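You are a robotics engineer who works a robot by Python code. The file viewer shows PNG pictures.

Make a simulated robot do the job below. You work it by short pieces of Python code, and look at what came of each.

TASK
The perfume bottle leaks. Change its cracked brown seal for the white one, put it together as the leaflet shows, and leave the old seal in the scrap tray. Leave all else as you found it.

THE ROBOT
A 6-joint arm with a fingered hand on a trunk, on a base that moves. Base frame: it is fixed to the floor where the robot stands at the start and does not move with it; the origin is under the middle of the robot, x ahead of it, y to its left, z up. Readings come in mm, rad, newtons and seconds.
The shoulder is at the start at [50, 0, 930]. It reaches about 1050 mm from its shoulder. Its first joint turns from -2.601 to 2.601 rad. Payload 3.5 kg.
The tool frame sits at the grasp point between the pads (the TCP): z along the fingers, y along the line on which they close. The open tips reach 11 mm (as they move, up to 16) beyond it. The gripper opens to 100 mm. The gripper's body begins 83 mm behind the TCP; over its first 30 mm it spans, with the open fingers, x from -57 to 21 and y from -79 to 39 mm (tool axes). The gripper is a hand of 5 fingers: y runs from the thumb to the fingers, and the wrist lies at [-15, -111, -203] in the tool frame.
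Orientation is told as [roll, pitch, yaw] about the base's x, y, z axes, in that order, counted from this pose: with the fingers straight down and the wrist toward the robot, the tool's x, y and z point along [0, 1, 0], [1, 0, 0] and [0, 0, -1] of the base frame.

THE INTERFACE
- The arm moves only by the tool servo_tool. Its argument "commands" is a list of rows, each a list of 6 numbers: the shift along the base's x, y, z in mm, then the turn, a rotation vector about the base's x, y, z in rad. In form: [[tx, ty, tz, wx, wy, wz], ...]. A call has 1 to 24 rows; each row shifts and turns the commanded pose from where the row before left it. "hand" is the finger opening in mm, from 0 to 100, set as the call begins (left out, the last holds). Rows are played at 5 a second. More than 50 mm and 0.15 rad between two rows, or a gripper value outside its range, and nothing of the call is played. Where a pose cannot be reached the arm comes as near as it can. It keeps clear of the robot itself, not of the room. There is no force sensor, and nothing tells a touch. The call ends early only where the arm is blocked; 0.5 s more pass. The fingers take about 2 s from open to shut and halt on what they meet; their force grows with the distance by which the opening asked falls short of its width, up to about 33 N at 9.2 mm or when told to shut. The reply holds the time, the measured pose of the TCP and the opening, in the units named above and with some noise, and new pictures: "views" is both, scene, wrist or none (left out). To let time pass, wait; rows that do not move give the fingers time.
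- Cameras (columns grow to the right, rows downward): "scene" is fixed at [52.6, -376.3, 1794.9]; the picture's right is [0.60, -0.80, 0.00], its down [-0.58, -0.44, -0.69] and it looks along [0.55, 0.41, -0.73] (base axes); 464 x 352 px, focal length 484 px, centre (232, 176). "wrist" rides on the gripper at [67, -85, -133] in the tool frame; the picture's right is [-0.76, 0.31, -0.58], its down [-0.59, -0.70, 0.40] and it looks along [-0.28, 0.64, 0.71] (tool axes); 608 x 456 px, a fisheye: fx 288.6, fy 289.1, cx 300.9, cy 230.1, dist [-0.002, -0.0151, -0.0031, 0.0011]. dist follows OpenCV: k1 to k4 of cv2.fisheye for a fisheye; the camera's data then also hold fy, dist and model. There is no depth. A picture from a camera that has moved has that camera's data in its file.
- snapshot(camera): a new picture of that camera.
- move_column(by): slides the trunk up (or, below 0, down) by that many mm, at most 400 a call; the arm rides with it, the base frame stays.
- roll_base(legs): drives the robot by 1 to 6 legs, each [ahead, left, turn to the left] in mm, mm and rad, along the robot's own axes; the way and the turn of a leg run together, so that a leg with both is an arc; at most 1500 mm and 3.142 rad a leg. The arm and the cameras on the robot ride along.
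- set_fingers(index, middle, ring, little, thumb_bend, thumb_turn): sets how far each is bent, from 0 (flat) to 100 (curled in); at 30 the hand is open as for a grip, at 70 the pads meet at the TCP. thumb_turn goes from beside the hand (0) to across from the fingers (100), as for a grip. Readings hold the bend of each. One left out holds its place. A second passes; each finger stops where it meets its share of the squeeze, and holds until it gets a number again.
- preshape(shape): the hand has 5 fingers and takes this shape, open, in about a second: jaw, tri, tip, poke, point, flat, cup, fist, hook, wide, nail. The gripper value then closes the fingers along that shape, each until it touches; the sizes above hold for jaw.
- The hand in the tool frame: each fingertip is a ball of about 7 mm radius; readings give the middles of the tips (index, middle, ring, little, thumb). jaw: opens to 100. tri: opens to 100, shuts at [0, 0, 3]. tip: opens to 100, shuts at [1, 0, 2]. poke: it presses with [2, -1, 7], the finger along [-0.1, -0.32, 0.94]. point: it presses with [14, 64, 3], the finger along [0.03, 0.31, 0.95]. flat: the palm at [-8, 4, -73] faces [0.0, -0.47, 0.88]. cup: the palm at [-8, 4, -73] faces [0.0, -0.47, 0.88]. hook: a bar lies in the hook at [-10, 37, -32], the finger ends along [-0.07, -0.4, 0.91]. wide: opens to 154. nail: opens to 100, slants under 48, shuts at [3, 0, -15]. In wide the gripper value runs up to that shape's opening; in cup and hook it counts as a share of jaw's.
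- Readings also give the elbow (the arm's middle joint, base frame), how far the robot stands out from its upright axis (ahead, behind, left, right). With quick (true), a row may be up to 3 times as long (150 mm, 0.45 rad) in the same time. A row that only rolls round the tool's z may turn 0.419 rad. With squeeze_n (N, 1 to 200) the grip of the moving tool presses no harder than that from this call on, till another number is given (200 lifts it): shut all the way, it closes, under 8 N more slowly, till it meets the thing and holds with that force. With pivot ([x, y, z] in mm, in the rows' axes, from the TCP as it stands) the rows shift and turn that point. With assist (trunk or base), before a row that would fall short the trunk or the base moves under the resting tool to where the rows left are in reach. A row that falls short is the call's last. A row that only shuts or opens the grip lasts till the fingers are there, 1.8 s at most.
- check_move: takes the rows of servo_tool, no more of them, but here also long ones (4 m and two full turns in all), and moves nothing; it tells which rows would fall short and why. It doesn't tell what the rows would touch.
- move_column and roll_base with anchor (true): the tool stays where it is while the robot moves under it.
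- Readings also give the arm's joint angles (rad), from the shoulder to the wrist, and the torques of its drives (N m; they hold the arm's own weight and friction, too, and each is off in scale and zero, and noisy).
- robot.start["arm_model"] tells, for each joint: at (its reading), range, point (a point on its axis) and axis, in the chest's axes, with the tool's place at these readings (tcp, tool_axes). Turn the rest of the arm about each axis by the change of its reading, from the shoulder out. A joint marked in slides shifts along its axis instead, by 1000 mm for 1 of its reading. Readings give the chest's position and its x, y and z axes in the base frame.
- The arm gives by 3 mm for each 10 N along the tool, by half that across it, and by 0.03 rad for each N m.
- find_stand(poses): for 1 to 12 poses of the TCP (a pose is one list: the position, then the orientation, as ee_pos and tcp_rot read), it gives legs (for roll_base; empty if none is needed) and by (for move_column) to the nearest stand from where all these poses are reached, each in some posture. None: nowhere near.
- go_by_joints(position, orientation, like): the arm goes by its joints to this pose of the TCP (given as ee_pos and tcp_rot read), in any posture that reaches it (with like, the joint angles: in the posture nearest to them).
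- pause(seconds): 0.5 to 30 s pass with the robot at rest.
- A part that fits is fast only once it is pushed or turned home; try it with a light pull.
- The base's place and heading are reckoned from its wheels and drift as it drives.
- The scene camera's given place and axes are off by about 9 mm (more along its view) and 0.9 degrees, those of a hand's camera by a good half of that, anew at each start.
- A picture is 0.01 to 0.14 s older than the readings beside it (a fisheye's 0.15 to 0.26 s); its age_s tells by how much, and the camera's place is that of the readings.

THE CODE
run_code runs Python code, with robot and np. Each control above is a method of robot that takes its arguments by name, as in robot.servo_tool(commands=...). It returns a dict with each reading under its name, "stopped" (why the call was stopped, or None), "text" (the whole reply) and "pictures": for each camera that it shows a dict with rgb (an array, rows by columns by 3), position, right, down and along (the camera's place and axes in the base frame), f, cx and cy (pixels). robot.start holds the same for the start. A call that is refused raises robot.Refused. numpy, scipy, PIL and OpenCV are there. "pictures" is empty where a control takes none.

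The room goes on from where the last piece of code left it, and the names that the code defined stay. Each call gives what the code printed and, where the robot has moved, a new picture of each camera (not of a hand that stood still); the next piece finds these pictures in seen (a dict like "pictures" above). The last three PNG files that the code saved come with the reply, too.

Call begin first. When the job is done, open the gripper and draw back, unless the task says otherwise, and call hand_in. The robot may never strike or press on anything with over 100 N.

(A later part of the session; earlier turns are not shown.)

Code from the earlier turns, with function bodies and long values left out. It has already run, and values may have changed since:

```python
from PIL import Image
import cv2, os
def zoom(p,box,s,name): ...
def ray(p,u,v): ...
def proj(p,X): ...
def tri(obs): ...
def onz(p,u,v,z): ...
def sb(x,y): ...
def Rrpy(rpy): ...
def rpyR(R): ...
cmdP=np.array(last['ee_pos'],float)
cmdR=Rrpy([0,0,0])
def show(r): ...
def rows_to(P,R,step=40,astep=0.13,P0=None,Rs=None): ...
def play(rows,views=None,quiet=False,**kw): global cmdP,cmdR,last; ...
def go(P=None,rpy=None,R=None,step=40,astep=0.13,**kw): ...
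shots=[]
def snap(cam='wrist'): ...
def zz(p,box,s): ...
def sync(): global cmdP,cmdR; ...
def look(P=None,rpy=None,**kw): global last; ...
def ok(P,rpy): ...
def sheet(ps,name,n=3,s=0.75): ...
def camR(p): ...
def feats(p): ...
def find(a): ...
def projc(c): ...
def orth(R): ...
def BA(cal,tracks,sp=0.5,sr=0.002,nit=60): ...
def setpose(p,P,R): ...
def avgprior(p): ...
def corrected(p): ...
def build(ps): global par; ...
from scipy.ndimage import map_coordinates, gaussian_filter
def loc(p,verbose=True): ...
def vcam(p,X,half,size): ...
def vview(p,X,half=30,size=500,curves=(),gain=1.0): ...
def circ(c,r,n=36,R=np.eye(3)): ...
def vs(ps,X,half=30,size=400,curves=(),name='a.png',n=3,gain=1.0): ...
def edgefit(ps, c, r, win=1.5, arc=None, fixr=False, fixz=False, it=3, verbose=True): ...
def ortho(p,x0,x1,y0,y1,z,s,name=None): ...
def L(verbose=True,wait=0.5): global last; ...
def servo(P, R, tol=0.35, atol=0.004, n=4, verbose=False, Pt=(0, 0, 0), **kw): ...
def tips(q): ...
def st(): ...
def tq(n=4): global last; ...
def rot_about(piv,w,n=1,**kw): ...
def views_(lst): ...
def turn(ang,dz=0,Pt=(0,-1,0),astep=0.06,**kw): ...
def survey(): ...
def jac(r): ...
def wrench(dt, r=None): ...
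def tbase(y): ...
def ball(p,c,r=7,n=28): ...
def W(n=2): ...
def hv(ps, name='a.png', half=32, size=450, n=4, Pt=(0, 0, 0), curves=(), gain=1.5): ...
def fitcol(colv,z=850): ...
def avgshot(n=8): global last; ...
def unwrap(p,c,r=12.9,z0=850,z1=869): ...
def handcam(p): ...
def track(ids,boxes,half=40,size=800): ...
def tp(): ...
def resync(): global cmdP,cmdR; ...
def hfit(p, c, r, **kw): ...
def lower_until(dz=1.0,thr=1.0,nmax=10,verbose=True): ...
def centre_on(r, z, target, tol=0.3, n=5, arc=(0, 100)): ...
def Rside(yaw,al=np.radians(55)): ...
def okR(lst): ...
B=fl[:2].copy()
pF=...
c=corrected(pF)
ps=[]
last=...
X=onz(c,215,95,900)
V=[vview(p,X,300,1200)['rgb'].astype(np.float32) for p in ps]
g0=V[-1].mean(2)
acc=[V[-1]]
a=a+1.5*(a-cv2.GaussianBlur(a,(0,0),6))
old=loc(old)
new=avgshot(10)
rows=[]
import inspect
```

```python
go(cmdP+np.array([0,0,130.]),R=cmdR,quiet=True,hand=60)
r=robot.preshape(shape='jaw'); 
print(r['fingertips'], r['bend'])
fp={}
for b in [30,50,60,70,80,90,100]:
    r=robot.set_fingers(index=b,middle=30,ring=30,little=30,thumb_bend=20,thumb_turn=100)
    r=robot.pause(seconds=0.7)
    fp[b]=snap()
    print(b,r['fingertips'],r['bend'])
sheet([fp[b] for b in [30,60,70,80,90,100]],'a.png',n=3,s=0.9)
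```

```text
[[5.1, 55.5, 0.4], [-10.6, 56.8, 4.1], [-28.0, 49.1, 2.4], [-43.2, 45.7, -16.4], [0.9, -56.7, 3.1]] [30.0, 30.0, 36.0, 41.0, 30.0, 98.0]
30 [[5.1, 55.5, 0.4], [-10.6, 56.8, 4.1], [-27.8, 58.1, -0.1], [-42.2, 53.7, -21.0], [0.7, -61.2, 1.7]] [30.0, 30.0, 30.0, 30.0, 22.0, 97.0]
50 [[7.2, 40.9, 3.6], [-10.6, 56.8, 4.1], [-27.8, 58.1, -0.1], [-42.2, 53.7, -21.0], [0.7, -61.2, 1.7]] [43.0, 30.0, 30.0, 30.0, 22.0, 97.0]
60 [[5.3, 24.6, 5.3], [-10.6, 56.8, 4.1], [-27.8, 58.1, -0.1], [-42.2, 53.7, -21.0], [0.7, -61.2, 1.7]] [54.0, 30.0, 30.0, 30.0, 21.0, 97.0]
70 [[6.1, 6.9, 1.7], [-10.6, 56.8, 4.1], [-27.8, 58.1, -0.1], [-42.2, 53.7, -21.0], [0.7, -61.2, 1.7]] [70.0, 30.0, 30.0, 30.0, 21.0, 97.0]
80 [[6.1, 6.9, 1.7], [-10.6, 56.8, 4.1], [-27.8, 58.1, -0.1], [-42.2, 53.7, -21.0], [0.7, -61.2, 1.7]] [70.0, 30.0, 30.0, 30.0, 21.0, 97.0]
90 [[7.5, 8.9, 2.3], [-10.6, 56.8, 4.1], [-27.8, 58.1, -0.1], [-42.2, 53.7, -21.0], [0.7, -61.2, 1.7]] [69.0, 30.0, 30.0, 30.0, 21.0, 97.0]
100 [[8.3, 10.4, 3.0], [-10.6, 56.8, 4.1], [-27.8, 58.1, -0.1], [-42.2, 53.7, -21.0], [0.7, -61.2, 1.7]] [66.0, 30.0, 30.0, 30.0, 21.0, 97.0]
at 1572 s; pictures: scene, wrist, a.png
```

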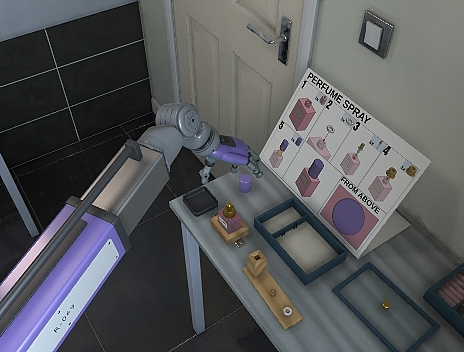

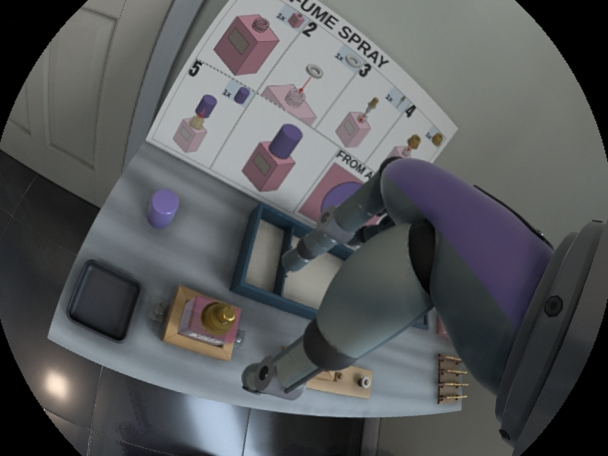

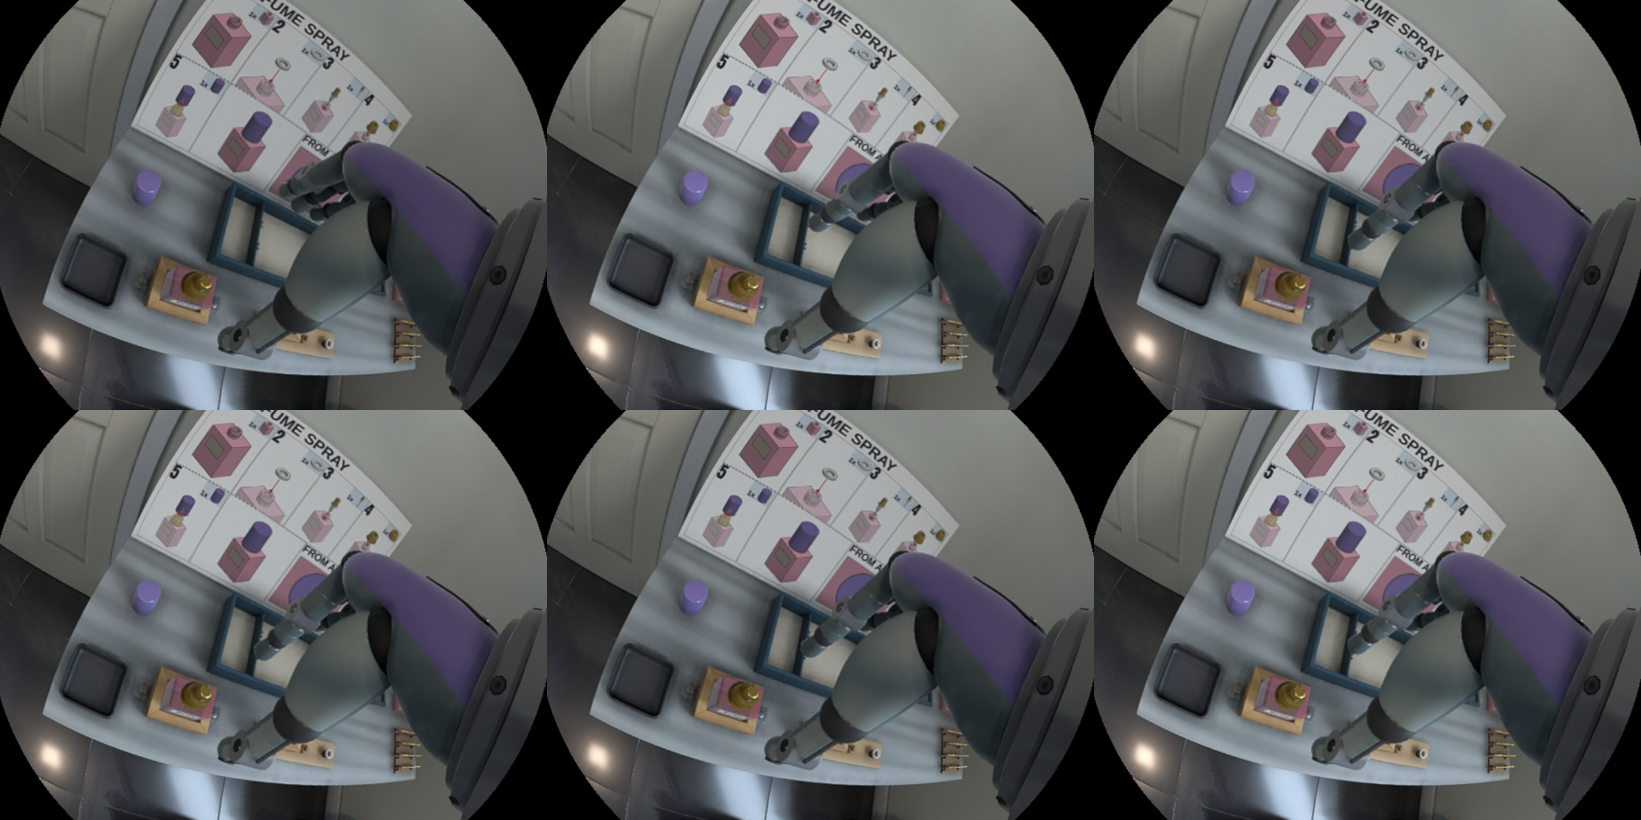

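```python
ps=[]
r=robot.preshape(shape='hook'); print('hook',r['fingertips'], r['bend'], r['finger_gap']); ps.append(snap())
for h in [60,30,0]:
    r=robot.servo_tool(commands=[[0]*6]*6,hand=h); print('hook',h,r['fingertips'], r['bend'], r['finger_gap']); ps.append(snap())
r=robot.preshape(shape='fist'); r=robot.pause(seconds=1); print('fist',r['fingertips'], r['bend']); ps.append(snap())
r=robot.set_fingers(index=100,middle=100,ring=100,little=100,thumb_bend=20,thumb_turn=100); r=robot.pause(seconds=1); print('100',r['fingertips'], r['bend']); ps.append(snap())
sheet(ps,'a.png',n=3,s=0.9)
```

```text
hook [[7.8, 41.8, -8.6], [-10.0, 47.6, -2.6], [-28.7, 42.3, -7.0], [-48.5, 32.1, -21.5], [49.7, 48.2, -40.6]] [47.0, 39.0, 43.0, 55.0, 71.0, 14.0] 40.1
hook 60 [[6.7, 17.0, -16.0], [-9.0, 19.4, -9.8], [-27.4, 13.5, -15.5], [-45.2, 8.3, -28.2], [48.8, 47.2, -40.1]] [73.0, 68.0, 71.0, 76.0, 73.0, 13.0] 24.3
hook 30 [[6.5, 4.3, -24.2], [-9.6, 4.5, -21.2], [-26.1, 1.8, -26.8], [-43.0, -2.8, -37.1], [48.8, 47.2, -40.1]] [83.0, 80.0, 81.0, 84.0, 73.0, 13.0] 12.2
hook 0 [[6.5, -8.6, -43.0], [-11.5, -10.1, -41.3], [-26.4, -13.0, -43.9], [-41.7, -10.8, -48.0], [39.1, 52.3, -40.6]] [96.0, 95.0, 94.0, 93.0, 77.0, 13.0] 0.9
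fist [[2.9, -17.2, -43.3], [-10.0, -19.0, -45.2], [-23.1, -22.5, -50.6], [-34.3, -19.3, -54.9], [21.1, 18.5, -19.3]] [98.0, 100.0, 100.0, 100.0, 92.0, 83.0]
100 [[4.8, -16.4, -45.6], [-10.0, -19.0, -45.2], [-23.1, -22.5, -50.6], [-34.3, -19.3, -54.9], [2.8, -62.2, 1.9]] [100.0, 100.0, 100.0, 100.0, 18.0, 100.0]
at 1584 s; pictures: scene, wrist, a.png
```

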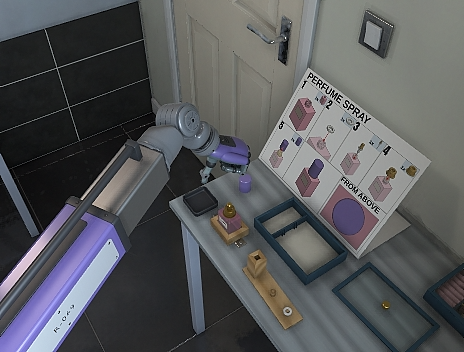

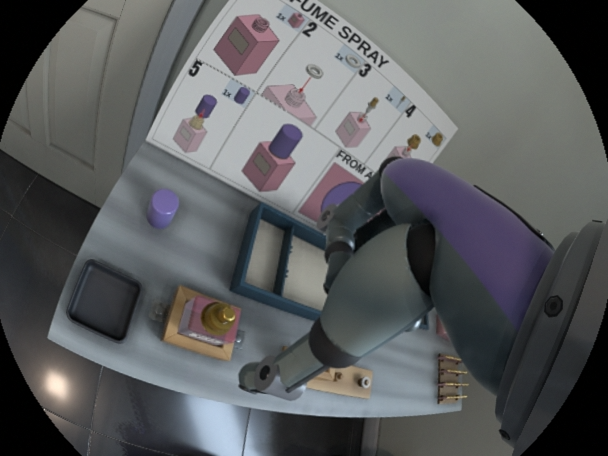

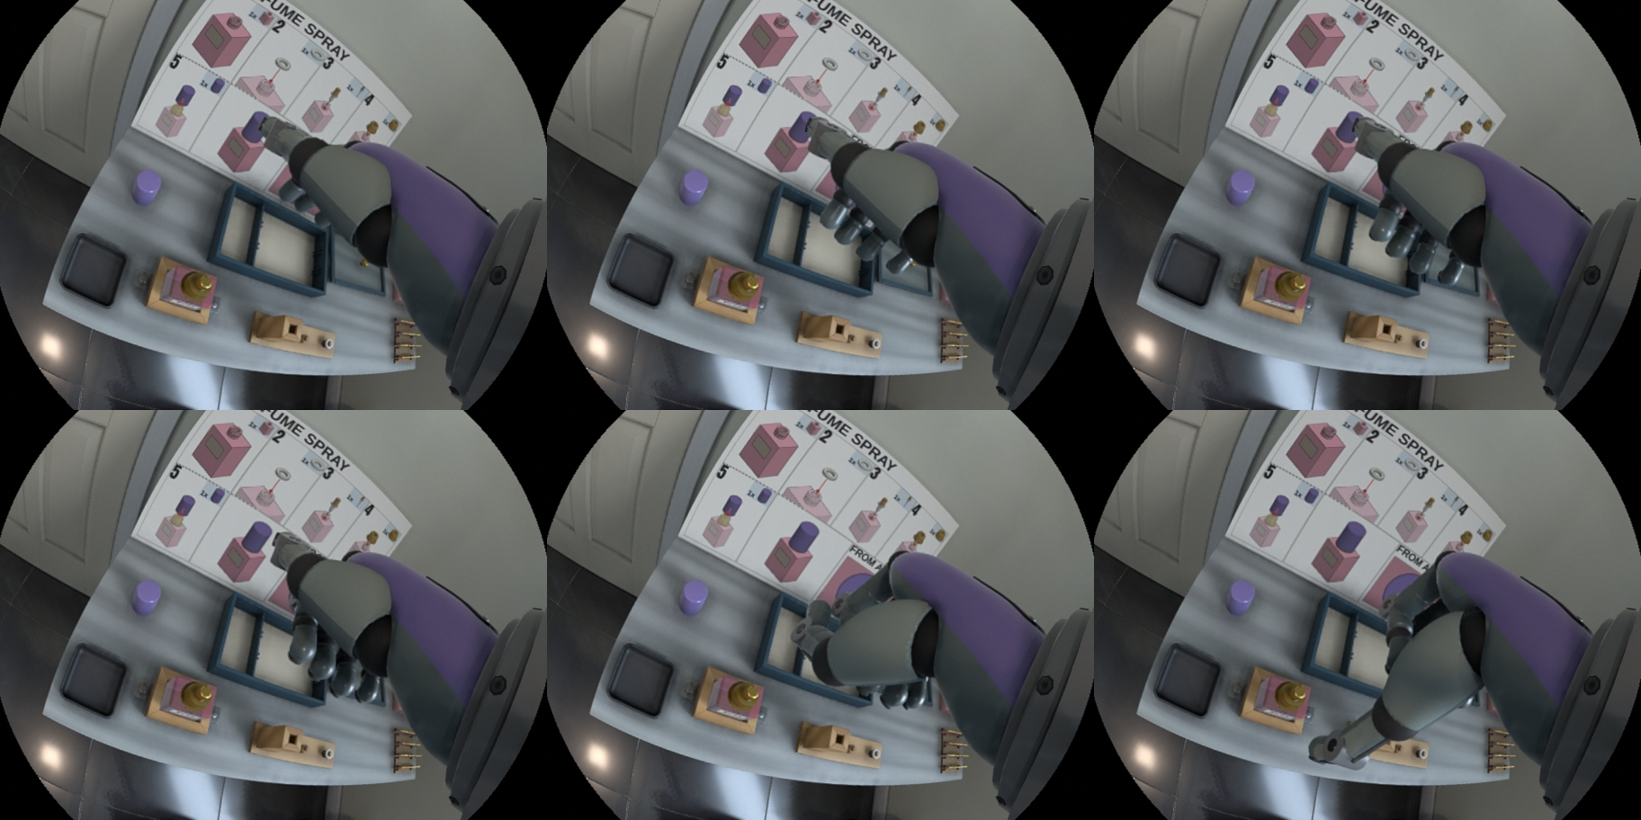

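```python
r=robot.preshape(shape='jaw'); last=r
sc=snap('scene')
cpos=np.array(sc['position']); al=np.array(sc['along']); rt=np.array(sc['right']); dn=np.array(sc['down'])
from scipy.spatial.transform import Rotation as Rot
am=robot.start['arm_model']
def fk(q,chest):
    Rm=np.eye(3); t=np.zeros(3); pts=[]
    for i in range(7):
        a=np.array(am['axis'][i]); p=np.array(am['point'][i]); d=q[i]-am['at'][i]
        pts.append(Rm@p+t+chest)
        if np.linalg.norm(a)<.1: continue
        a=a/np.linalg.norm(a)
        if am['slides'][i]:
            t=t+Rm@a*1000*d
        else:
            Ri=Rot.from_rotvec(a*d).as_matrix()
            t=t+Rm@(p-Ri@p); Rm=Rm@Ri
    return Rm@np.array(am['tcp'])+t+chest, Rm@np.array(am['tool_axes']).T, pts
from scipy.optimize import least_squares
lo=np.array([x[0] for x in am['range']]); hi=np.array([x[1] for x in am['range']]); 
idx=[0,1,3,4,5,6]
def ik(P,R,chest,q0):
    def f(x):
        q=np.zeros(7); q[idx]=x
        p,Rm,_=fk(q,chest)
        return np.r_[(p-P),200*Rot.from_matrix(Rm@R.T).as_rotvec()]
    s=least_squares(f,np.clip(np.array(q0)[idx],lo[idx]+1e-3,hi[idx]-1e-3),bounds=(lo[idx],hi[idx]),x_scale=[1,1,.3,1,1,1])
    q=np.zeros(7); q[idx]=s.x
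    return q,np.linalg.norm(s.fun)
print([k for k in r.keys()])
chest=np.array(r['chest position']) if 'chest position' in r else None
qn=np.array(r['joint angles']) if 'joint angles' in r else None
print(fk(qn,chest)[0], r['ee_pos'])
for d in [450,550]:
  for a in np.arange(0,6.28,0.785):
    x=-al; z=np.cos(a)*rt+np.sin(a)*dn; z-=x*(x@z); z/=np.linalg.norm(z); x=x/np.linalg.norm(x); y=np.cross(z,x)
    R=np.c_[x,y,z]; P=cpos+al*d+z*40
    q,e=ik(P,R,chest,qn)
    print(d,round(a,2),P.round(),q.round(2),round(e,1))
```

```text
['stopped', 'text', 'time', 'ee_pos', 'tcp_rot', 'finger_gap', 'shape', 'bend', 'fingertips', 'joint angles', 'joint torques', 'elbow', 'trunk travel left (down, up)', 'robot x, y, heading', 'stands out', 'chest position', 'chest axes', 'pictures']
[643.06  67.3  994.49] [644.2, 68.0, 993.2]
450 0.0 [ 324. -223. 1468.] [-0.    2.41  0.    0.04 -1.27 -1.8   2.96] 22.2
450 0.78 [ 300. -226. 1448.] [ 0.11  2.35  0.    0.08 -1.17 -2.01 -3.  ] 122.5
450 1.57 [ 277. -208. 1440.] [ 0.22  2.3   0.    0.07 -1.19 -2.01 -3.  ] 261.5
450 2.36 [ 266. -181. 1448.] [ 0.62  2.03  0.    0.11  2.68 -2.01  0.38] 158.6
450 3.14 [ 276. -159. 1468.] [ 0.75  2.02  0.    0.1   2.44 -2.01  0.23] 10.5
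450 3.92 [ 299. -156. 1487.] [ 0.85  2.03  0.    0.    2.3  -1.43  0.27] 22.5
450 4.71 [ 323. -173. 1495.] [ 0.92  2.23  0.    0.    1.76 -1.01  0.75] 111.0
450 5.5 [ 333. -201. 1487.] [ 0.01  2.41  0.    0.   -1.18 -1.27  3.  ] 86.3
550 0.0 [ 379. -182. 1395.] [-0.09  2.32  0.    0.02 -1.2  -1.81  3.  ] 16.4
550 0.78 [ 355. -185. 1376.] [ 0.02  2.23  0.    0.06 -1.13 -2.01 -3.  ] 109.5
550 1.57 [ 332. -167. 1368.] [ 0.13  2.2   0.    0.05 -1.05 -2.01 -3.  ] 257.9
550 2.36 [ 321. -139. 1376.] [ 0.55  1.92  0.    0.1   2.36 -2.01  0.07] 168.4
550 3.14 [ 331. -118. 1395.] [ 0.63  1.89  0.    0.09  2.31 -2.01  0.04] 13.2
550 3.92 [ 354. -115. 1415.] [ 0.68  1.87  0.    0.    2.29 -1.46  0.04] 33.1
550 4.71 [ 378. -132. 1423.] [ 0.65  1.91  0.    0.    2.23 -0.97  0.06] 129.9
550 5.5 [ 388. -160. 1415.] [-0.09  2.35  0.    0.   -1.12 -1.37  3.  ] 87.7
at 1585 s; pictures: scene, wrist
```

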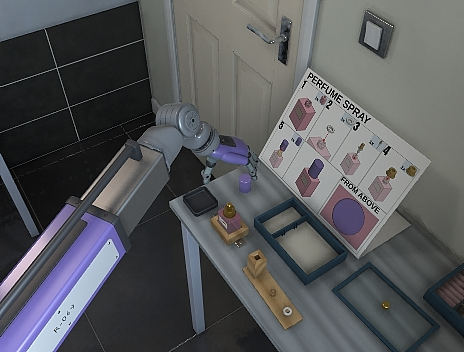

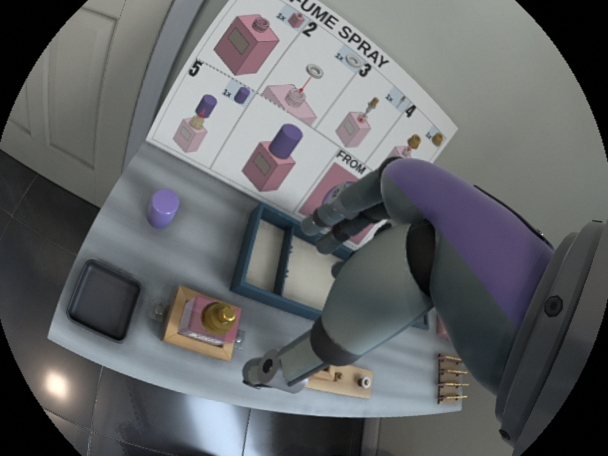

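```python
def jpath(q0,q1,chest,n=None):
    P0,R0,_=fk(q0,chest)
    n=n or int(np.ceil(max(np.abs(q1-q0).sum()/0.13,2)))
    return [fk(q0+(q1-q0)*s,chest)[:2] for s in np.linspace(0,1,n+1)]
def follow(path,**kw):
    # path: list of absolute (P,R); rows from cmdP/cmdR
    global cmdP,cmdR
    rows=[];P=cmdP.copy();R=cmdR.copy()
    for Pn,Rn in path:
        d=Pn-P; w=Rot.from_matrix(Rn@R.T).as_rotvec()
        k=int(max(np.ceil(np.linalg.norm(d)/42),np.ceil(np.linalg.norm(w)/0.13),1))
        rows+= [list(np.r_[d/k,w/k])]*k
        P,R=Pn,Rn
    out=None
    for i in range(0,len(rows),24):
        out=play(rows[i:i+24],quiet=True,**kw)
        if last['stopped']: print('STOP',last['stopped']); break
    return out
qhome=qn.copy()
q1=np.array([0.1,2.3,0,0.03,-1.25,-1.7,2.8])
P1,R1,_=fk(q1,chest)
v=P1-cpos; print(P1.round(), np.linalg.norm(v), np.degrees(np.arccos(-v@R1[:,0]/np.linalg.norm(v))), proj(sc,P1))
path=jpath(qn,q1,chest)
print(len(path)); print(np.array([p[0] for p in path]).round()[::4])
```

```text
[ 360. -264. 1417.] 500.0814370302457 16.34263039047685 [325.45 206.91]
34
[[ 643.   67.  994.]
 [ 639.   23. 1048.]
 [ 629.  -23. 1102.]
 [ 611.  -70. 1157.]
 [ 584. -116. 1212.]
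 [ 547. -160. 1266.]
 [ 500. -200. 1318.]
 [ 443. -233. 1365.]
 [ 378. -259. 1408.]]
at 1585 s; pictures: none, as the robot has not moved
```

```python
follow(path[1:])
print(last['joint angles'], last['ee_pos'])
from PIL import Image, ImageDraw
import cv2
def prof(label,n=3,x0=6):
    ims=[];
    for i in range(n):
        r=robot.snapshot(camera='scene'); p=r['pictures']['scene']; ims.append(p['rgb'].astype(np.float32))
    rr=robot.pause(seconds=0.5)
    P=np.array(rr['ee_pos']); R=Rrpy(rr['tcp_rot'])
    return dict(im=np.mean(ims,0),P=P,R=R,tips=np.array(rr['fingertips']),label=label,p=p,bend=rr['bend'])
def profview(f,off=(0,0),x0=6,s=4,yr=(-80,90),zr=(-130,25),curves=()):
    ys=np.arange(yr[0],yr[1],1/s); zs=np.arange(zr[0],zr[1],1/s)
    Y,Zz=np.meshgrid(ys,zs[::-1])
    X=f['P']+x0*f['R'][:,0]+Y[...,None]*f['R'][:,1]+Zz[...,None]*f['R'][:,2]
    d=X-cpos; u=232+484*(d@rt)/(d@al)+off[0]; v=176+484*(d@dn)/(d@al)+off[1]
    im=cv2.remap(f['im'],u.astype(np.float32),v.astype(np.float32),cv2.INTER_CUBIC)
    im=Image.fromarray(np.clip(255*(np.clip(im,0,255)/255)**0.7,0,255).astype(np.uint8)); D=ImageDraw.Draw(im)
    T=lambda y,z:((y-yr[0])*s,(zr[1]-z)*s)
    for y in range(-80,91,20):
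        for z in range(-120,21,20):
            a,b=T(y,z); D.line([a-3,b,a+3,b],fill=(255,255,0)); D.line([a,b-3,a,b+3],fill=(255,255,0))
    for t in [f['tips'][0],f['tips'][4]]:
        a,b=T(t[1],t[2]); D.ellipse([a-7*s,b-7*s,a+7*s,b+7*s],outline=(255,0,0))
    for (y,z,r_) in curves:
        a,b=T(y,z); D.ellipse([a-r_*s,b-r_*s,a+r_*s,b+r_*s],outline=(0,255,0))
    D.text((5,5),f['label']+str(f['bend']),fill=(255,255,255))
    return im
PF={}
robot.servo_tool(commands=[[0]*6]*6,hand=26); PF['jaw26']=prof('jaw26')
profview(PF['jaw26']).save('a.png')
```

```text
[0.105, 2.302, 0.0, 0.031, -1.243, -1.696, 2.798] [360.1, -262.9, 1416.7]
at 1597 s; pictures: scene, wrist, a.png
```

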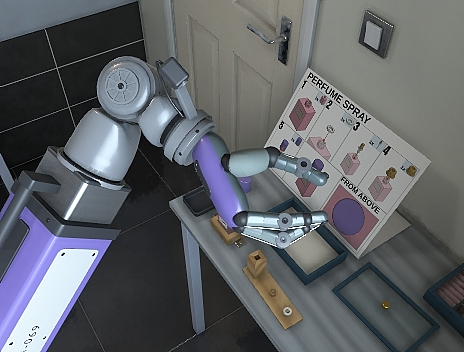

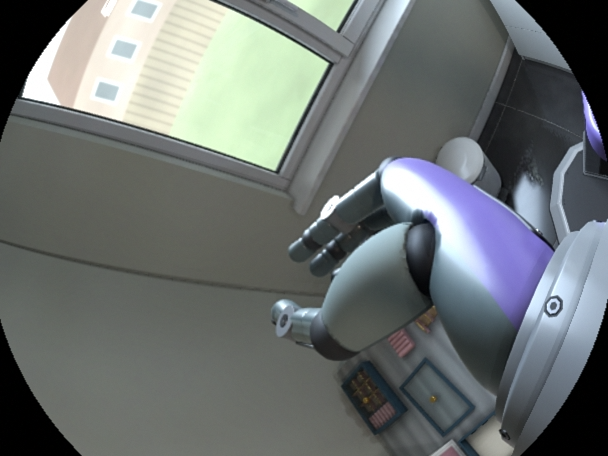

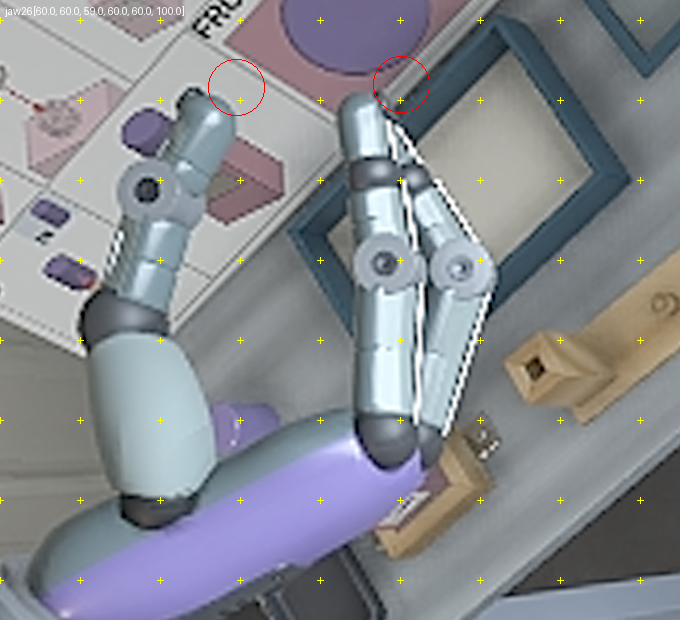

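```python
f=PF['jaw26']
Xa=f['P']+f['R']@np.array([6,0,0]); Xb=f['P']+f['R']@np.array([6,-8.8,-7.7])
off=np.array(proj(sc,Xb))-np.array(proj(sc,Xa)); print(off)
def sf(**k):
    robot.set_fingers(**k); r=robot.pause(seconds=0.8); return r
robot.preshape(shape='tip'); robot.servo_tool(commands=[[0]*6]*8,hand=26); PF['tip26']=prof('tip26')
robot.preshape(shape='jaw')
for nm,k in [('70/50',dict(index=70,middle=70,ring=70,little=70,thumb_bend=50,thumb_turn=100)),
             ('80/60',dict(index=80,middle=80,ring=80,little=80,thumb_bend=60)),
             ('90/65',dict(index=90,middle=90,ring=90,little=90,thumb_bend=65)),
             ('100/70',dict(index=100,middle=100,ring=100,little=100,thumb_bend=70))]:
    r=sf(**k); PF[nm]=prof(nm); print(nm,r['fingertips'],r['bend'])
ims=[profview(PF[k],off,s=3.2) for k in PF]
w,h=ims[0].size; S=Image.new('RGB',(3*w,2*h))
for i,im in enumerate(ims): S.paste(im,((i%3)*w,(i//3)*h))
S.save('a.png')
```

```text
[-7.64 -8.96]
70/50 [[6.8, 25.1, 4.8], [-11.7, 13.1, 4.7], [-28.6, 23.8, 6.4], [-49.2, 21.6, -10.9], [0.0, -35.1, 2.7]] [54.0, 64.0, 54.0, 58.0, 50.0, 100.0]
80/60 [[5.8, -2.8, -3.3], [-9.8, -8.0, -9.1], [-28.2, 10.1, 2.8], [-35.3, -7.1, -19.7], [-0.1, -21.1, 2.7]] [76.0, 80.0, 65.0, 80.0, 60.0, 100.0]
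90/65 [[5.1, -12.2, -11.6], [-9.8, -15.3, -24.9], [-24.1, -13.6, -11.4], [-31.9, -15.9, -32.2], [-0.4, -17.2, 3.5]] [82.0, 89.0, 81.0, 87.0, 65.0, 100.0]
100/70 [[4.0, -10.6, -14.3], [-9.7, -18.8, -35.5], [-23.2, -25.1, -35.9], [-31.2, -19.8, -48.3], [0.2, -15.9, 5.0]] [83.0, 95.0, 93.0, 97.0, 70.0, 100.0]
at 1613 s; pictures: scene, wrist, a.png
```

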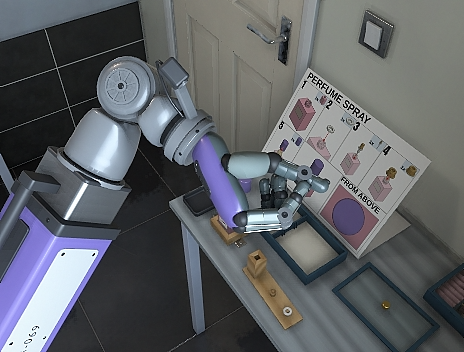

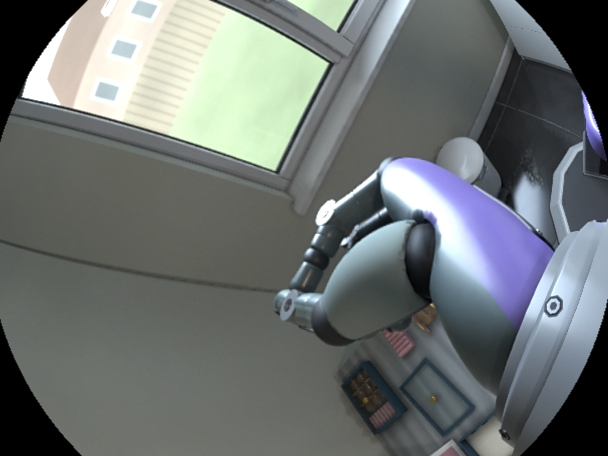

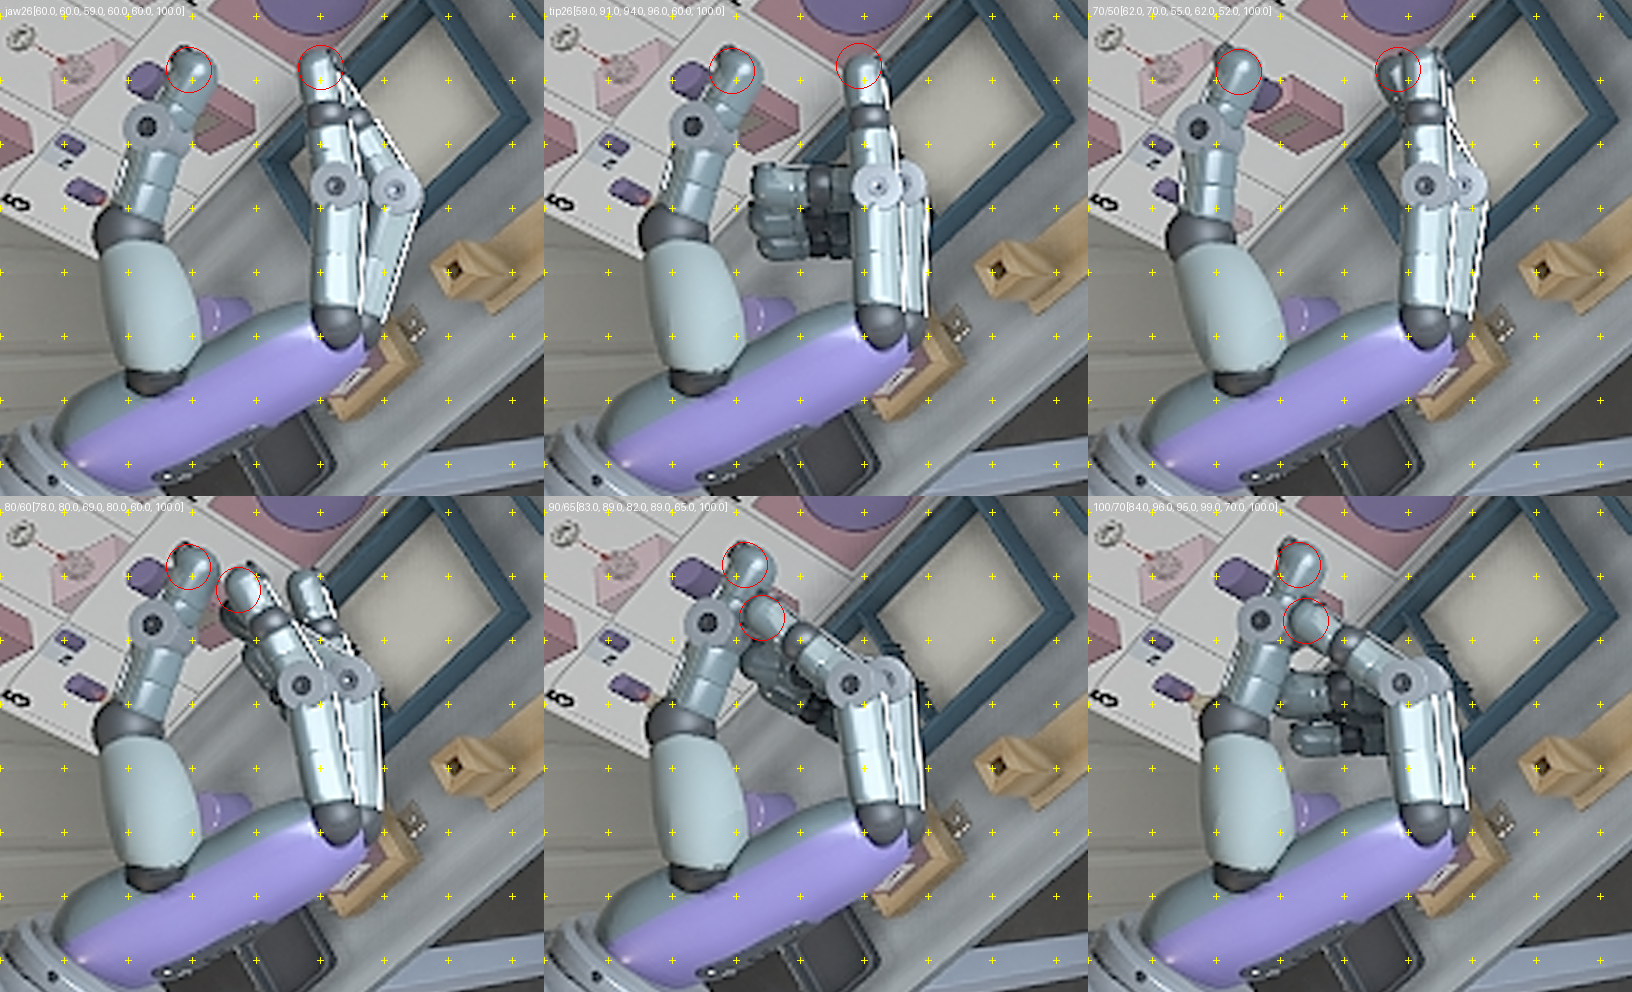

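```python
PG={}
def sfw(nmax=4,**k):
    r=robot.set_fingers(**k); b=np.array(r['bend'])
    for i in range(nmax):
        r=robot.pause(seconds=1.0); b2=np.array(r['bend'])
        if np.abs(b2-b).max()<1.5: break
        b=b2
    return r
sfw(thumb_bend=30)
for nm,k in [('f30 t80',dict(index=20,middle=20,ring=20,little=20)),
             ('f30 t80',dict(thumb_bend=80,thumb_turn=100)),
             ('f30 t90',dict(thumb_bend=90)),
             ('f30 t100',dict(thumb_bend=100))]:
    r=sfw(**k); PG[nm]=prof(nm); print(nm,r['fingertips'],r['bend'])
sfw(thumb_bend=30)
sfw(index=100,middle=100,ring=100,little=100); PG['f100 t30']=prof('f100 t30')
r=sfw(thumb_bend=100); PG['f100 t100']=prof('f100 t100'); print(r['fingertips'],r['bend'])
robot.preshape(shape='fist'); r=robot.pause(seconds=1); PG['fist']=prof('fist'); print(r['fingertips'],r['bend'])
def psheet(PG,name='a.png',**k):
    ims=[profview(PG[q],off,s=3.2,**k) for q in PG]
    w,h=ims[0].size; S=Image.new('RGB',(3*w,((len(ims)+2)//3)*h))
    for i,im in enumerate(ims): S.paste(im,((i%3)*w,(i//3)*h))
    S.save(name)
psheet(PG,curves=[(1,-59,12.8)])
```

```text
f30 t80 [[6.8, 48.9, -1.6], [-10.9, 69.0, 0.2], [-28.4, 53.7, -1.3], [-41.8, 41.3, -18.9], [0.1, -57.8, 3.3]] [40.0, 23.0, 34.0, 47.0, 28.0, 98.0]
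f30 t80 [[7.9, 64.6, -4.7], [-11.5, 74.4, -1.0], [-28.4, 74.2, -7.6], [-46.0, 59.6, -24.5], [0.3, -9.6, 5.6]] [25.0, 20.0, 17.0, 20.0, 32.0, 100.0]
f30 t90 [[7.9, 64.6, -4.7], [-11.5, 74.4, -1.0], [-28.4, 74.2, -7.6], [-46.5, 60.1, -25.1], [7.1, 5.7, -0.8]] [25.0, 20.0, 17.0, 21.0, 41.0, 99.0]
f30 t100 [[7.9, 64.6, -4.7], [-11.5, 74.4, -1.0], [-28.4, 74.2, -7.6], [-45.7, 60.5, -26.1], [28.1, 13.4, -9.1]] [25.0, 20.0, 17.0, 19.0, 39.0, 55.0]
[[5.1, -8.2, -27.8], [-9.5, -18.1, -46.4], [-22.7, -21.6, -49.2], [-33.2, -19.3, -56.6], [2.6, 0.7, -7.9]] [89.0, 100.0, 99.0, 100.0, 78.0, 100.0]
[[3.8, -16.8, -44.8], [-10.3, -18.8, -44.4], [-23.2, -21.8, -50.1], [-33.8, -19.1, -55.3], [21.2, 17.2, -16.7]] [100.0, 100.0, 100.0, 100.0, 90.0, 82.0]
at 1660 s; pictures: scene, wrist, a.png
```

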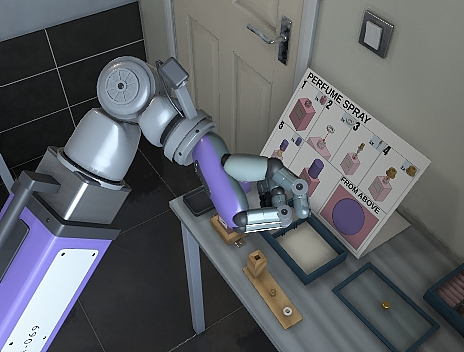

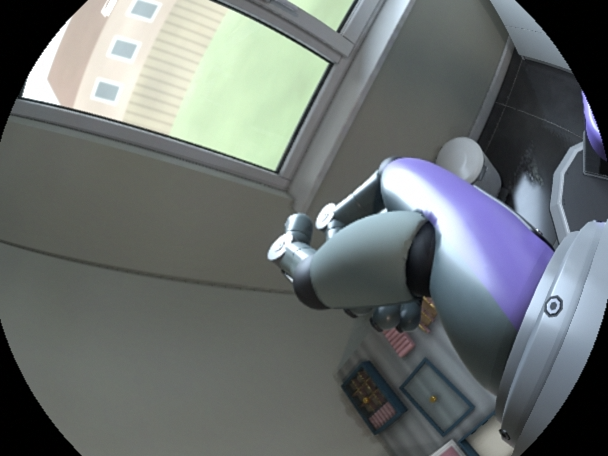

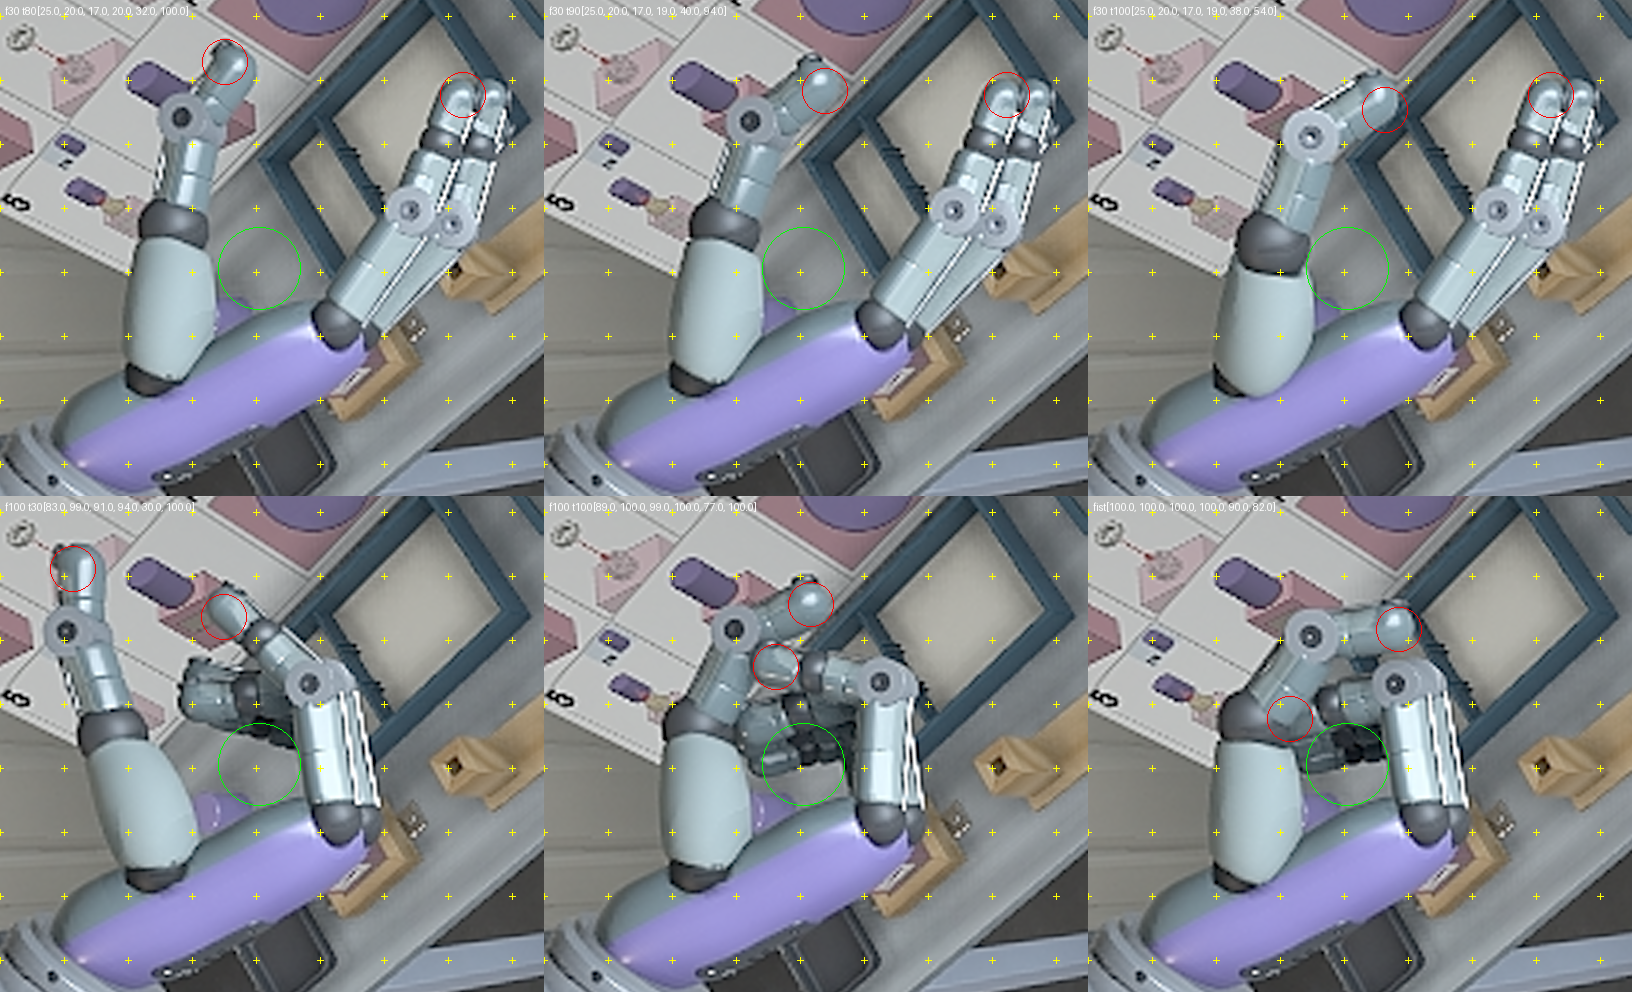

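```python
robot.servo_tool(commands=[[0]*6],squeeze_n=200)
last=robot.preshape(shape='tip')
def Rdown(phi,tilt):
    z=np.array([np.cos(phi)*np.cos(tilt),np.sin(phi)*np.cos(tilt),-np.sin(tilt)]); y=np.array([-np.sin(phi),np.cos(phi),0]); x=np.cross(y,z)
    return np.c_[x,y,z]
print(Rdown(-0.59,0.2).round(2))
rng=np.random.default_rng(0)
for cz in [1125,1000,1200]:
  ch=chest.copy(); ch[2]=cz
  for tilt in [0.0,0.2]:
    for phi in [-0.59,0.0,0.98]:
        sols=[]
        for t in range(12):
            q0=lo+(hi-lo)*rng.random(7); q0[:4]=[-0.2,1.2,0,0.1]
            q,e=ik(np.array([*B[:2],861.]),Rdown(phi,tilt),ch,q0)
            if e<1 and not any(np.abs(q-s).max()<0.05 for s in sols): sols.append(q)
        print(cz,tilt,phi,[s.round(2).tolist() for s in sols])
```

```text
[[-0.17  0.56  0.81]
 [ 0.11  0.83 -0.55]
 [-0.98  0.   -0.2 ]]
1125 0.0 -0.59 [[-0.19, 1.08, 0.0, 0.05, 0.29, 0.51, -1.82], [-0.19, 1.08, 0.0, 0.05, -2.86, -0.51, 1.32]]
1125 0.0 0.0 [[0.09, 1.1, 0.0, 0.07, -1.1, 0.84, -0.65], [0.09, 1.1, 0.0, 0.07, 2.04, -0.84, 2.49]]
1125 0.0 0.98 [[0.24, 1.22, 0.0, 0.25, 1.47, -1.84, 2.78], [0.24, 1.22, 0.0, 0.25, -1.67, 1.84, -0.36]]
1125 0.2 -0.59 [[-0.18, 1.15, 0.0, 0.04, -2.71, -0.28, 1.29], [-0.18, 1.15, 0.0, 0.04, 0.43, 0.28, -1.85]]
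1125 0.2 0.0 [[0.08, 1.17, 0.0, 0.06, -1.37, 0.75, -0.3], [0.08, 1.17, 0.0, 0.06, 1.77, -0.75, 2.85]]
1125 0.2 0.98 [[0.23, 1.28, 0.0, 0.24, 1.33, -1.8, 2.92], [0.23, 1.28, 0.0, 0.24, -1.82, 1.8, -0.22]]
1000 0.0 -0.59 [[-0.19, 1.31, 0.0, 0.01, -2.65, -0.29, 1.09], [-0.19, 1.31, 0.0, 0.01, 0.5, 0.29, -2.05]]
1000 0.0 0.0 [[0.09, 1.32, 0.0, 0.03, 1.84, -0.76, 2.78], [0.09, 1.32, 0.0, 0.03, -1.3, 0.76, -0.36]]
1000 0.0 0.98 [[0.24, 1.39, 0.0, 0.22, 1.52, -1.86, 2.96], [0.24, 1.39, 0.0, 0.22, -1.63, 1.86, -0.19]]
1000 0.2 -0.59 [[-0.18, 1.39, 0.0, 0.0, 1.44, 0.12, -2.87], [-0.18, 1.39, 0.0, 0.0, -1.7, -0.12, 0.27]]
1000 0.2 0.0 [[0.08, 1.4, 0.0, 0.02, -1.62, 0.73, 0.05]]
1000 0.2 0.98 [[0.23, 1.45, 0.0, 0.22, -1.77, 1.84, -0.05]]
1200 0.0 -0.59 [[-0.19, 0.97, 0.0, 0.09, 0.24, 0.62, -1.77]]
1200 0.0 0.0 [[0.09, 0.99, 0.0, 0.11, -1.02, 0.9, -0.78], [0.09, 0.99, 0.0, 0.11, 2.12, -0.9, 2.36]]
1200 0.0 0.98 [[0.24, 1.13, 0.0, 0.28, 1.44, -1.83, 2.69], [0.24, 1.13, 0.0, 0.28, -1.7, 1.83, -0.46]]
1200 0.2 -0.59 [[-0.18, 1.03, 0.0, 0.07, 0.3, 0.4, -1.71], [-0.18, 1.03, 0.0, 0.07, -2.84, -0.4, 1.43]]
1200 0.2 0.0 [[0.08, 1.05, 0.0, 0.09, -1.25, 0.78, -0.47], [0.08, 1.05, 0.0, 0.09, 1.89, -0.78, 2.68]]
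1200 0.2 0.98 [[0.23, 1.18, 0.0, 0.27, -1.84, 1.77, -0.32], [0.23, 1.18, 0.0, 0.27, 1.31, -1.77, 2.82]]
at 1661 s; pictures: scene, wrist
```

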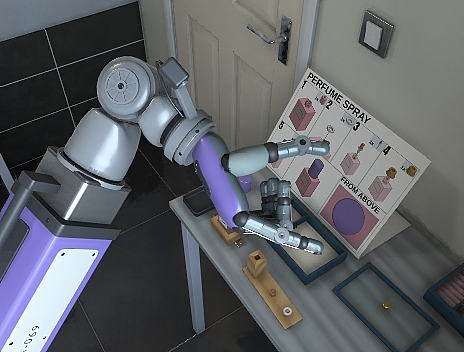

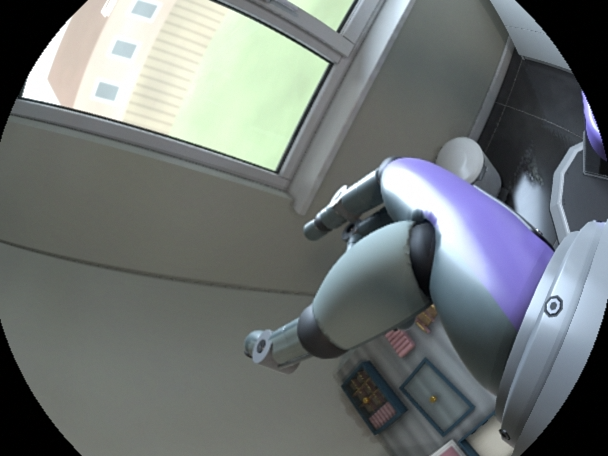

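```python
follow(jpath(np.array(last['joint angles']),np.array([-0.15,1.85,0,0.08,-0.7,-1.0,1.0]),chest)[1:])
print(last['ee_pos'],last['joint angles'])
Rd=Rdown(-0.59,0.15)
Pp=np.array([*B[:2],861.])-60*Rd[:,2]+np.array([0,0,220.])
qd,e=ik(Pp+np.array([0,0,0]),Rd,chest,[-0.18,1.15,0,0.04,0.43,0.28,-1.85]); print(qd.round(2),e)
for dz in [0,60,120,180,220]:
    q_,e=ik(Pp+np.array([0,0,dz-220.]),Rd,chest,[-0.18,1.15,0,0.04,0.43,0.28,-1.85]); print(dz,q_.round(2),round(e,1))
for dz in [0,60,120,180,220]:
    q_,e=ik(Pp+60*Rd[:,2]+np.array([0,0,dz-220.]),Rd,chest,[-0.18,1.15,0,0.04,0.43,0.28,-1.85]); print(dz,q_.round(2),round(e,1))
print(rpyR(Rd))
```

```text
[661.2, 5.9, 1146.2] [-0.147, 1.852, 0.0, 0.082, -0.7, -1.0, 0.993]
[-0.34  1.53  0.    0.    1.54  0.39 -3.  ] 49.750932790042015
0 [-0.28  1.12  0.    0.    0.6   0.4  -2.02] 0.0
60 [-0.3   1.23  0.    0.    0.89  0.37 -2.32] 20.3
120 [-0.32  1.36  0.    0.    1.34  0.35 -2.78] 34.8
180 [-0.33  1.47  0.    0.    1.55  0.38 -3.  ] 43.5
220 [-0.34  1.53  0.    0.    1.54  0.39 -3.  ] 49.8
0 [-0.19  1.14  0.    0.04  0.38  0.34 -1.83] 0.0
60 [-0.19  1.24  0.    0.02  0.55  0.24 -2.01] 0.0
120 [-0.19  1.36  0.    0.    0.96  0.15 -2.43] 0.0
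180 [-0.19  1.47  0.    0.    1.53  0.14 -3.  ] 8.2
220 [-0.19  1.52  0.    0.    1.53  0.14 -3.  ] 19.1
[-1.42  0.    0.98]
at 1669 s; pictures: scene, wrist
```

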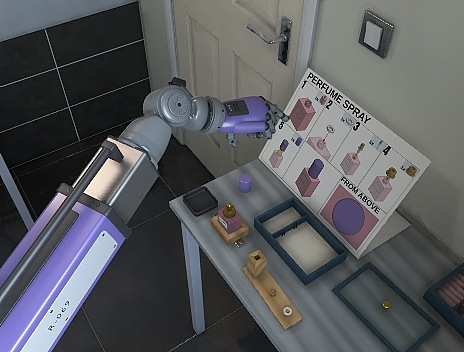

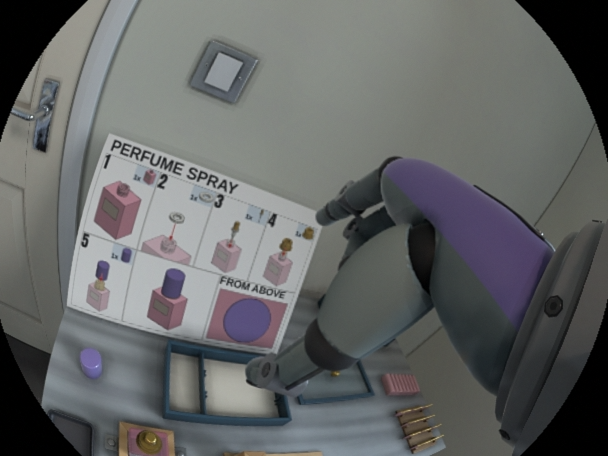

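```python
Rd1=Rdown(-0.1,0.15); Pp=np.array([*B[:2],861.+220])
qd,e=ik(Pp,Rd1,chest,[0.05,1.5,0,0.02,-1.7,0.68,0.1]); print(qd.round(2),e)
pp=jpath(np.array(last['joint angles']),qd,chest); print(np.array([p[0] for p in pp]).round()[::3])
print(np.abs(Rrpy(rpyR(Rd1))-Rd1).max())
if e<1:
    last=robot.go_by_joints(position=Pp.tolist(),orientation=rpyR(Rd1).tolist(),like=qd.tolist())
    print(last['stopped'],last['ee_pos'],last['tcp_rot'],last['joint angles'],last['chest position'])
    cmdP=np.array(last['ee_pos']); cmdR=Rrpy(last['tcp_rot'])
    print(cmdR.round(3)); print(Rd1.round(3))
```

```text
[ 0.04  1.57  0.    0.   -1.79  0.61  0.27] 4.6518771996828935e-12
[[ 662.    5. 1149.]
 [ 675.  -10. 1159.]
 [ 685.  -20. 1168.]
 [ 692.  -23. 1176.]
 [ 696.  -21. 1181.]
 [ 697.  -13. 1181.]
 [ 696.   -0. 1176.]
 [ 691.   15. 1164.]
 [ 682.   32. 1146.]
 [ 669.   49. 1122.]
 [ 651.   65. 1092.]]
1.6653345369377348e-16
None [644.2, 69.7, 1081.1] [-1.424, -0.001, 1.473] [0.047, 1.573, 0.0, 0.003, -1.777, 0.611, 0.26] [-97.2, 1.3, 1124.7]
[[-0.14  0.1   0.98]
 [ 0.01  0.99 -0.1 ]
 [-0.99  0.   -0.15]]
[[-0.15  0.1   0.98]
 [ 0.01  0.99 -0.1 ]
 [-0.99  0.   -0.15]]
at 1671 s; pictures: scene, wrist
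```

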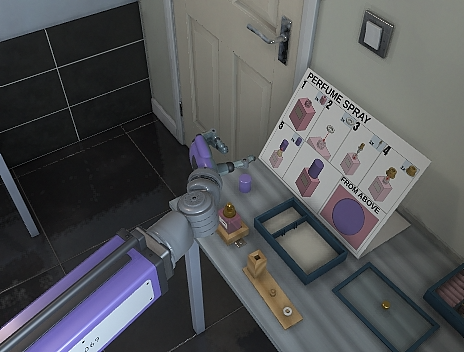

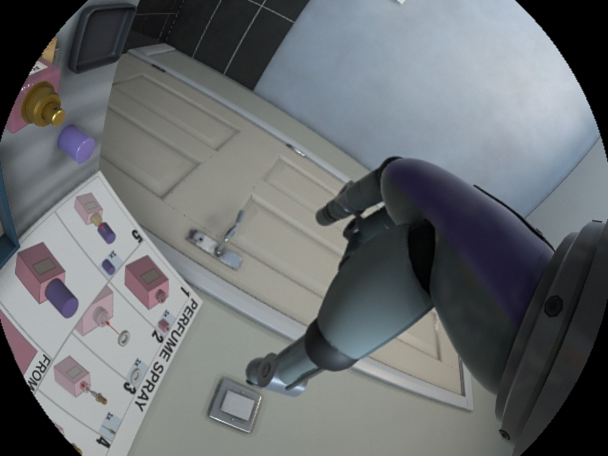

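```python
cmdP=Pp.copy(); cmdR=Rd1.copy()
go(np.array([*B[:2],861.+90]),R=Rd1,quiet=True,hand=70)
go(np.array([*B[:2],861.+60]),R=Rd,quiet=True,astep=0.07)
print(last['stopped'],last['ee_pos'],last['tcp_rot'],last['joint angles'],last['fingertips'])
p=snap()
try:
    q=L()
except Exception as ex: print(ex)
cp=np.array(p['position']); print('cam',cp)
# table edge: distance from camera
print(onz(sc,170,203,779.5),onz(sc,330,350,779.5))
```

```text
None [643.4, 70.1, 920.6] [-1.42, 0.004, 0.982] [-0.183, 1.25, 0.0, 0.019, 0.557, 0.232, -2.009] [[1.1, 42.2, 3.2], [-9.6, -11.6, -32.6], [-23.9, -17.4, -40.9], [-33.0, -15.8, -48.1], [0.1, -42.3, 3.2]]
loc n 376 d [ 1.02 -0.65 -0.68] TCP [644.57  69.29 920.97] rpy(mrad) [-1420.3     1.8   981. ] sd [0.24 0.36 0.45]
cam [479.2  78.7 875.5]
[636.57 274.69 779.5 ] [ 534.24 -279.04  779.5 ]
at 1675 s; pictures: scene, wrist
```

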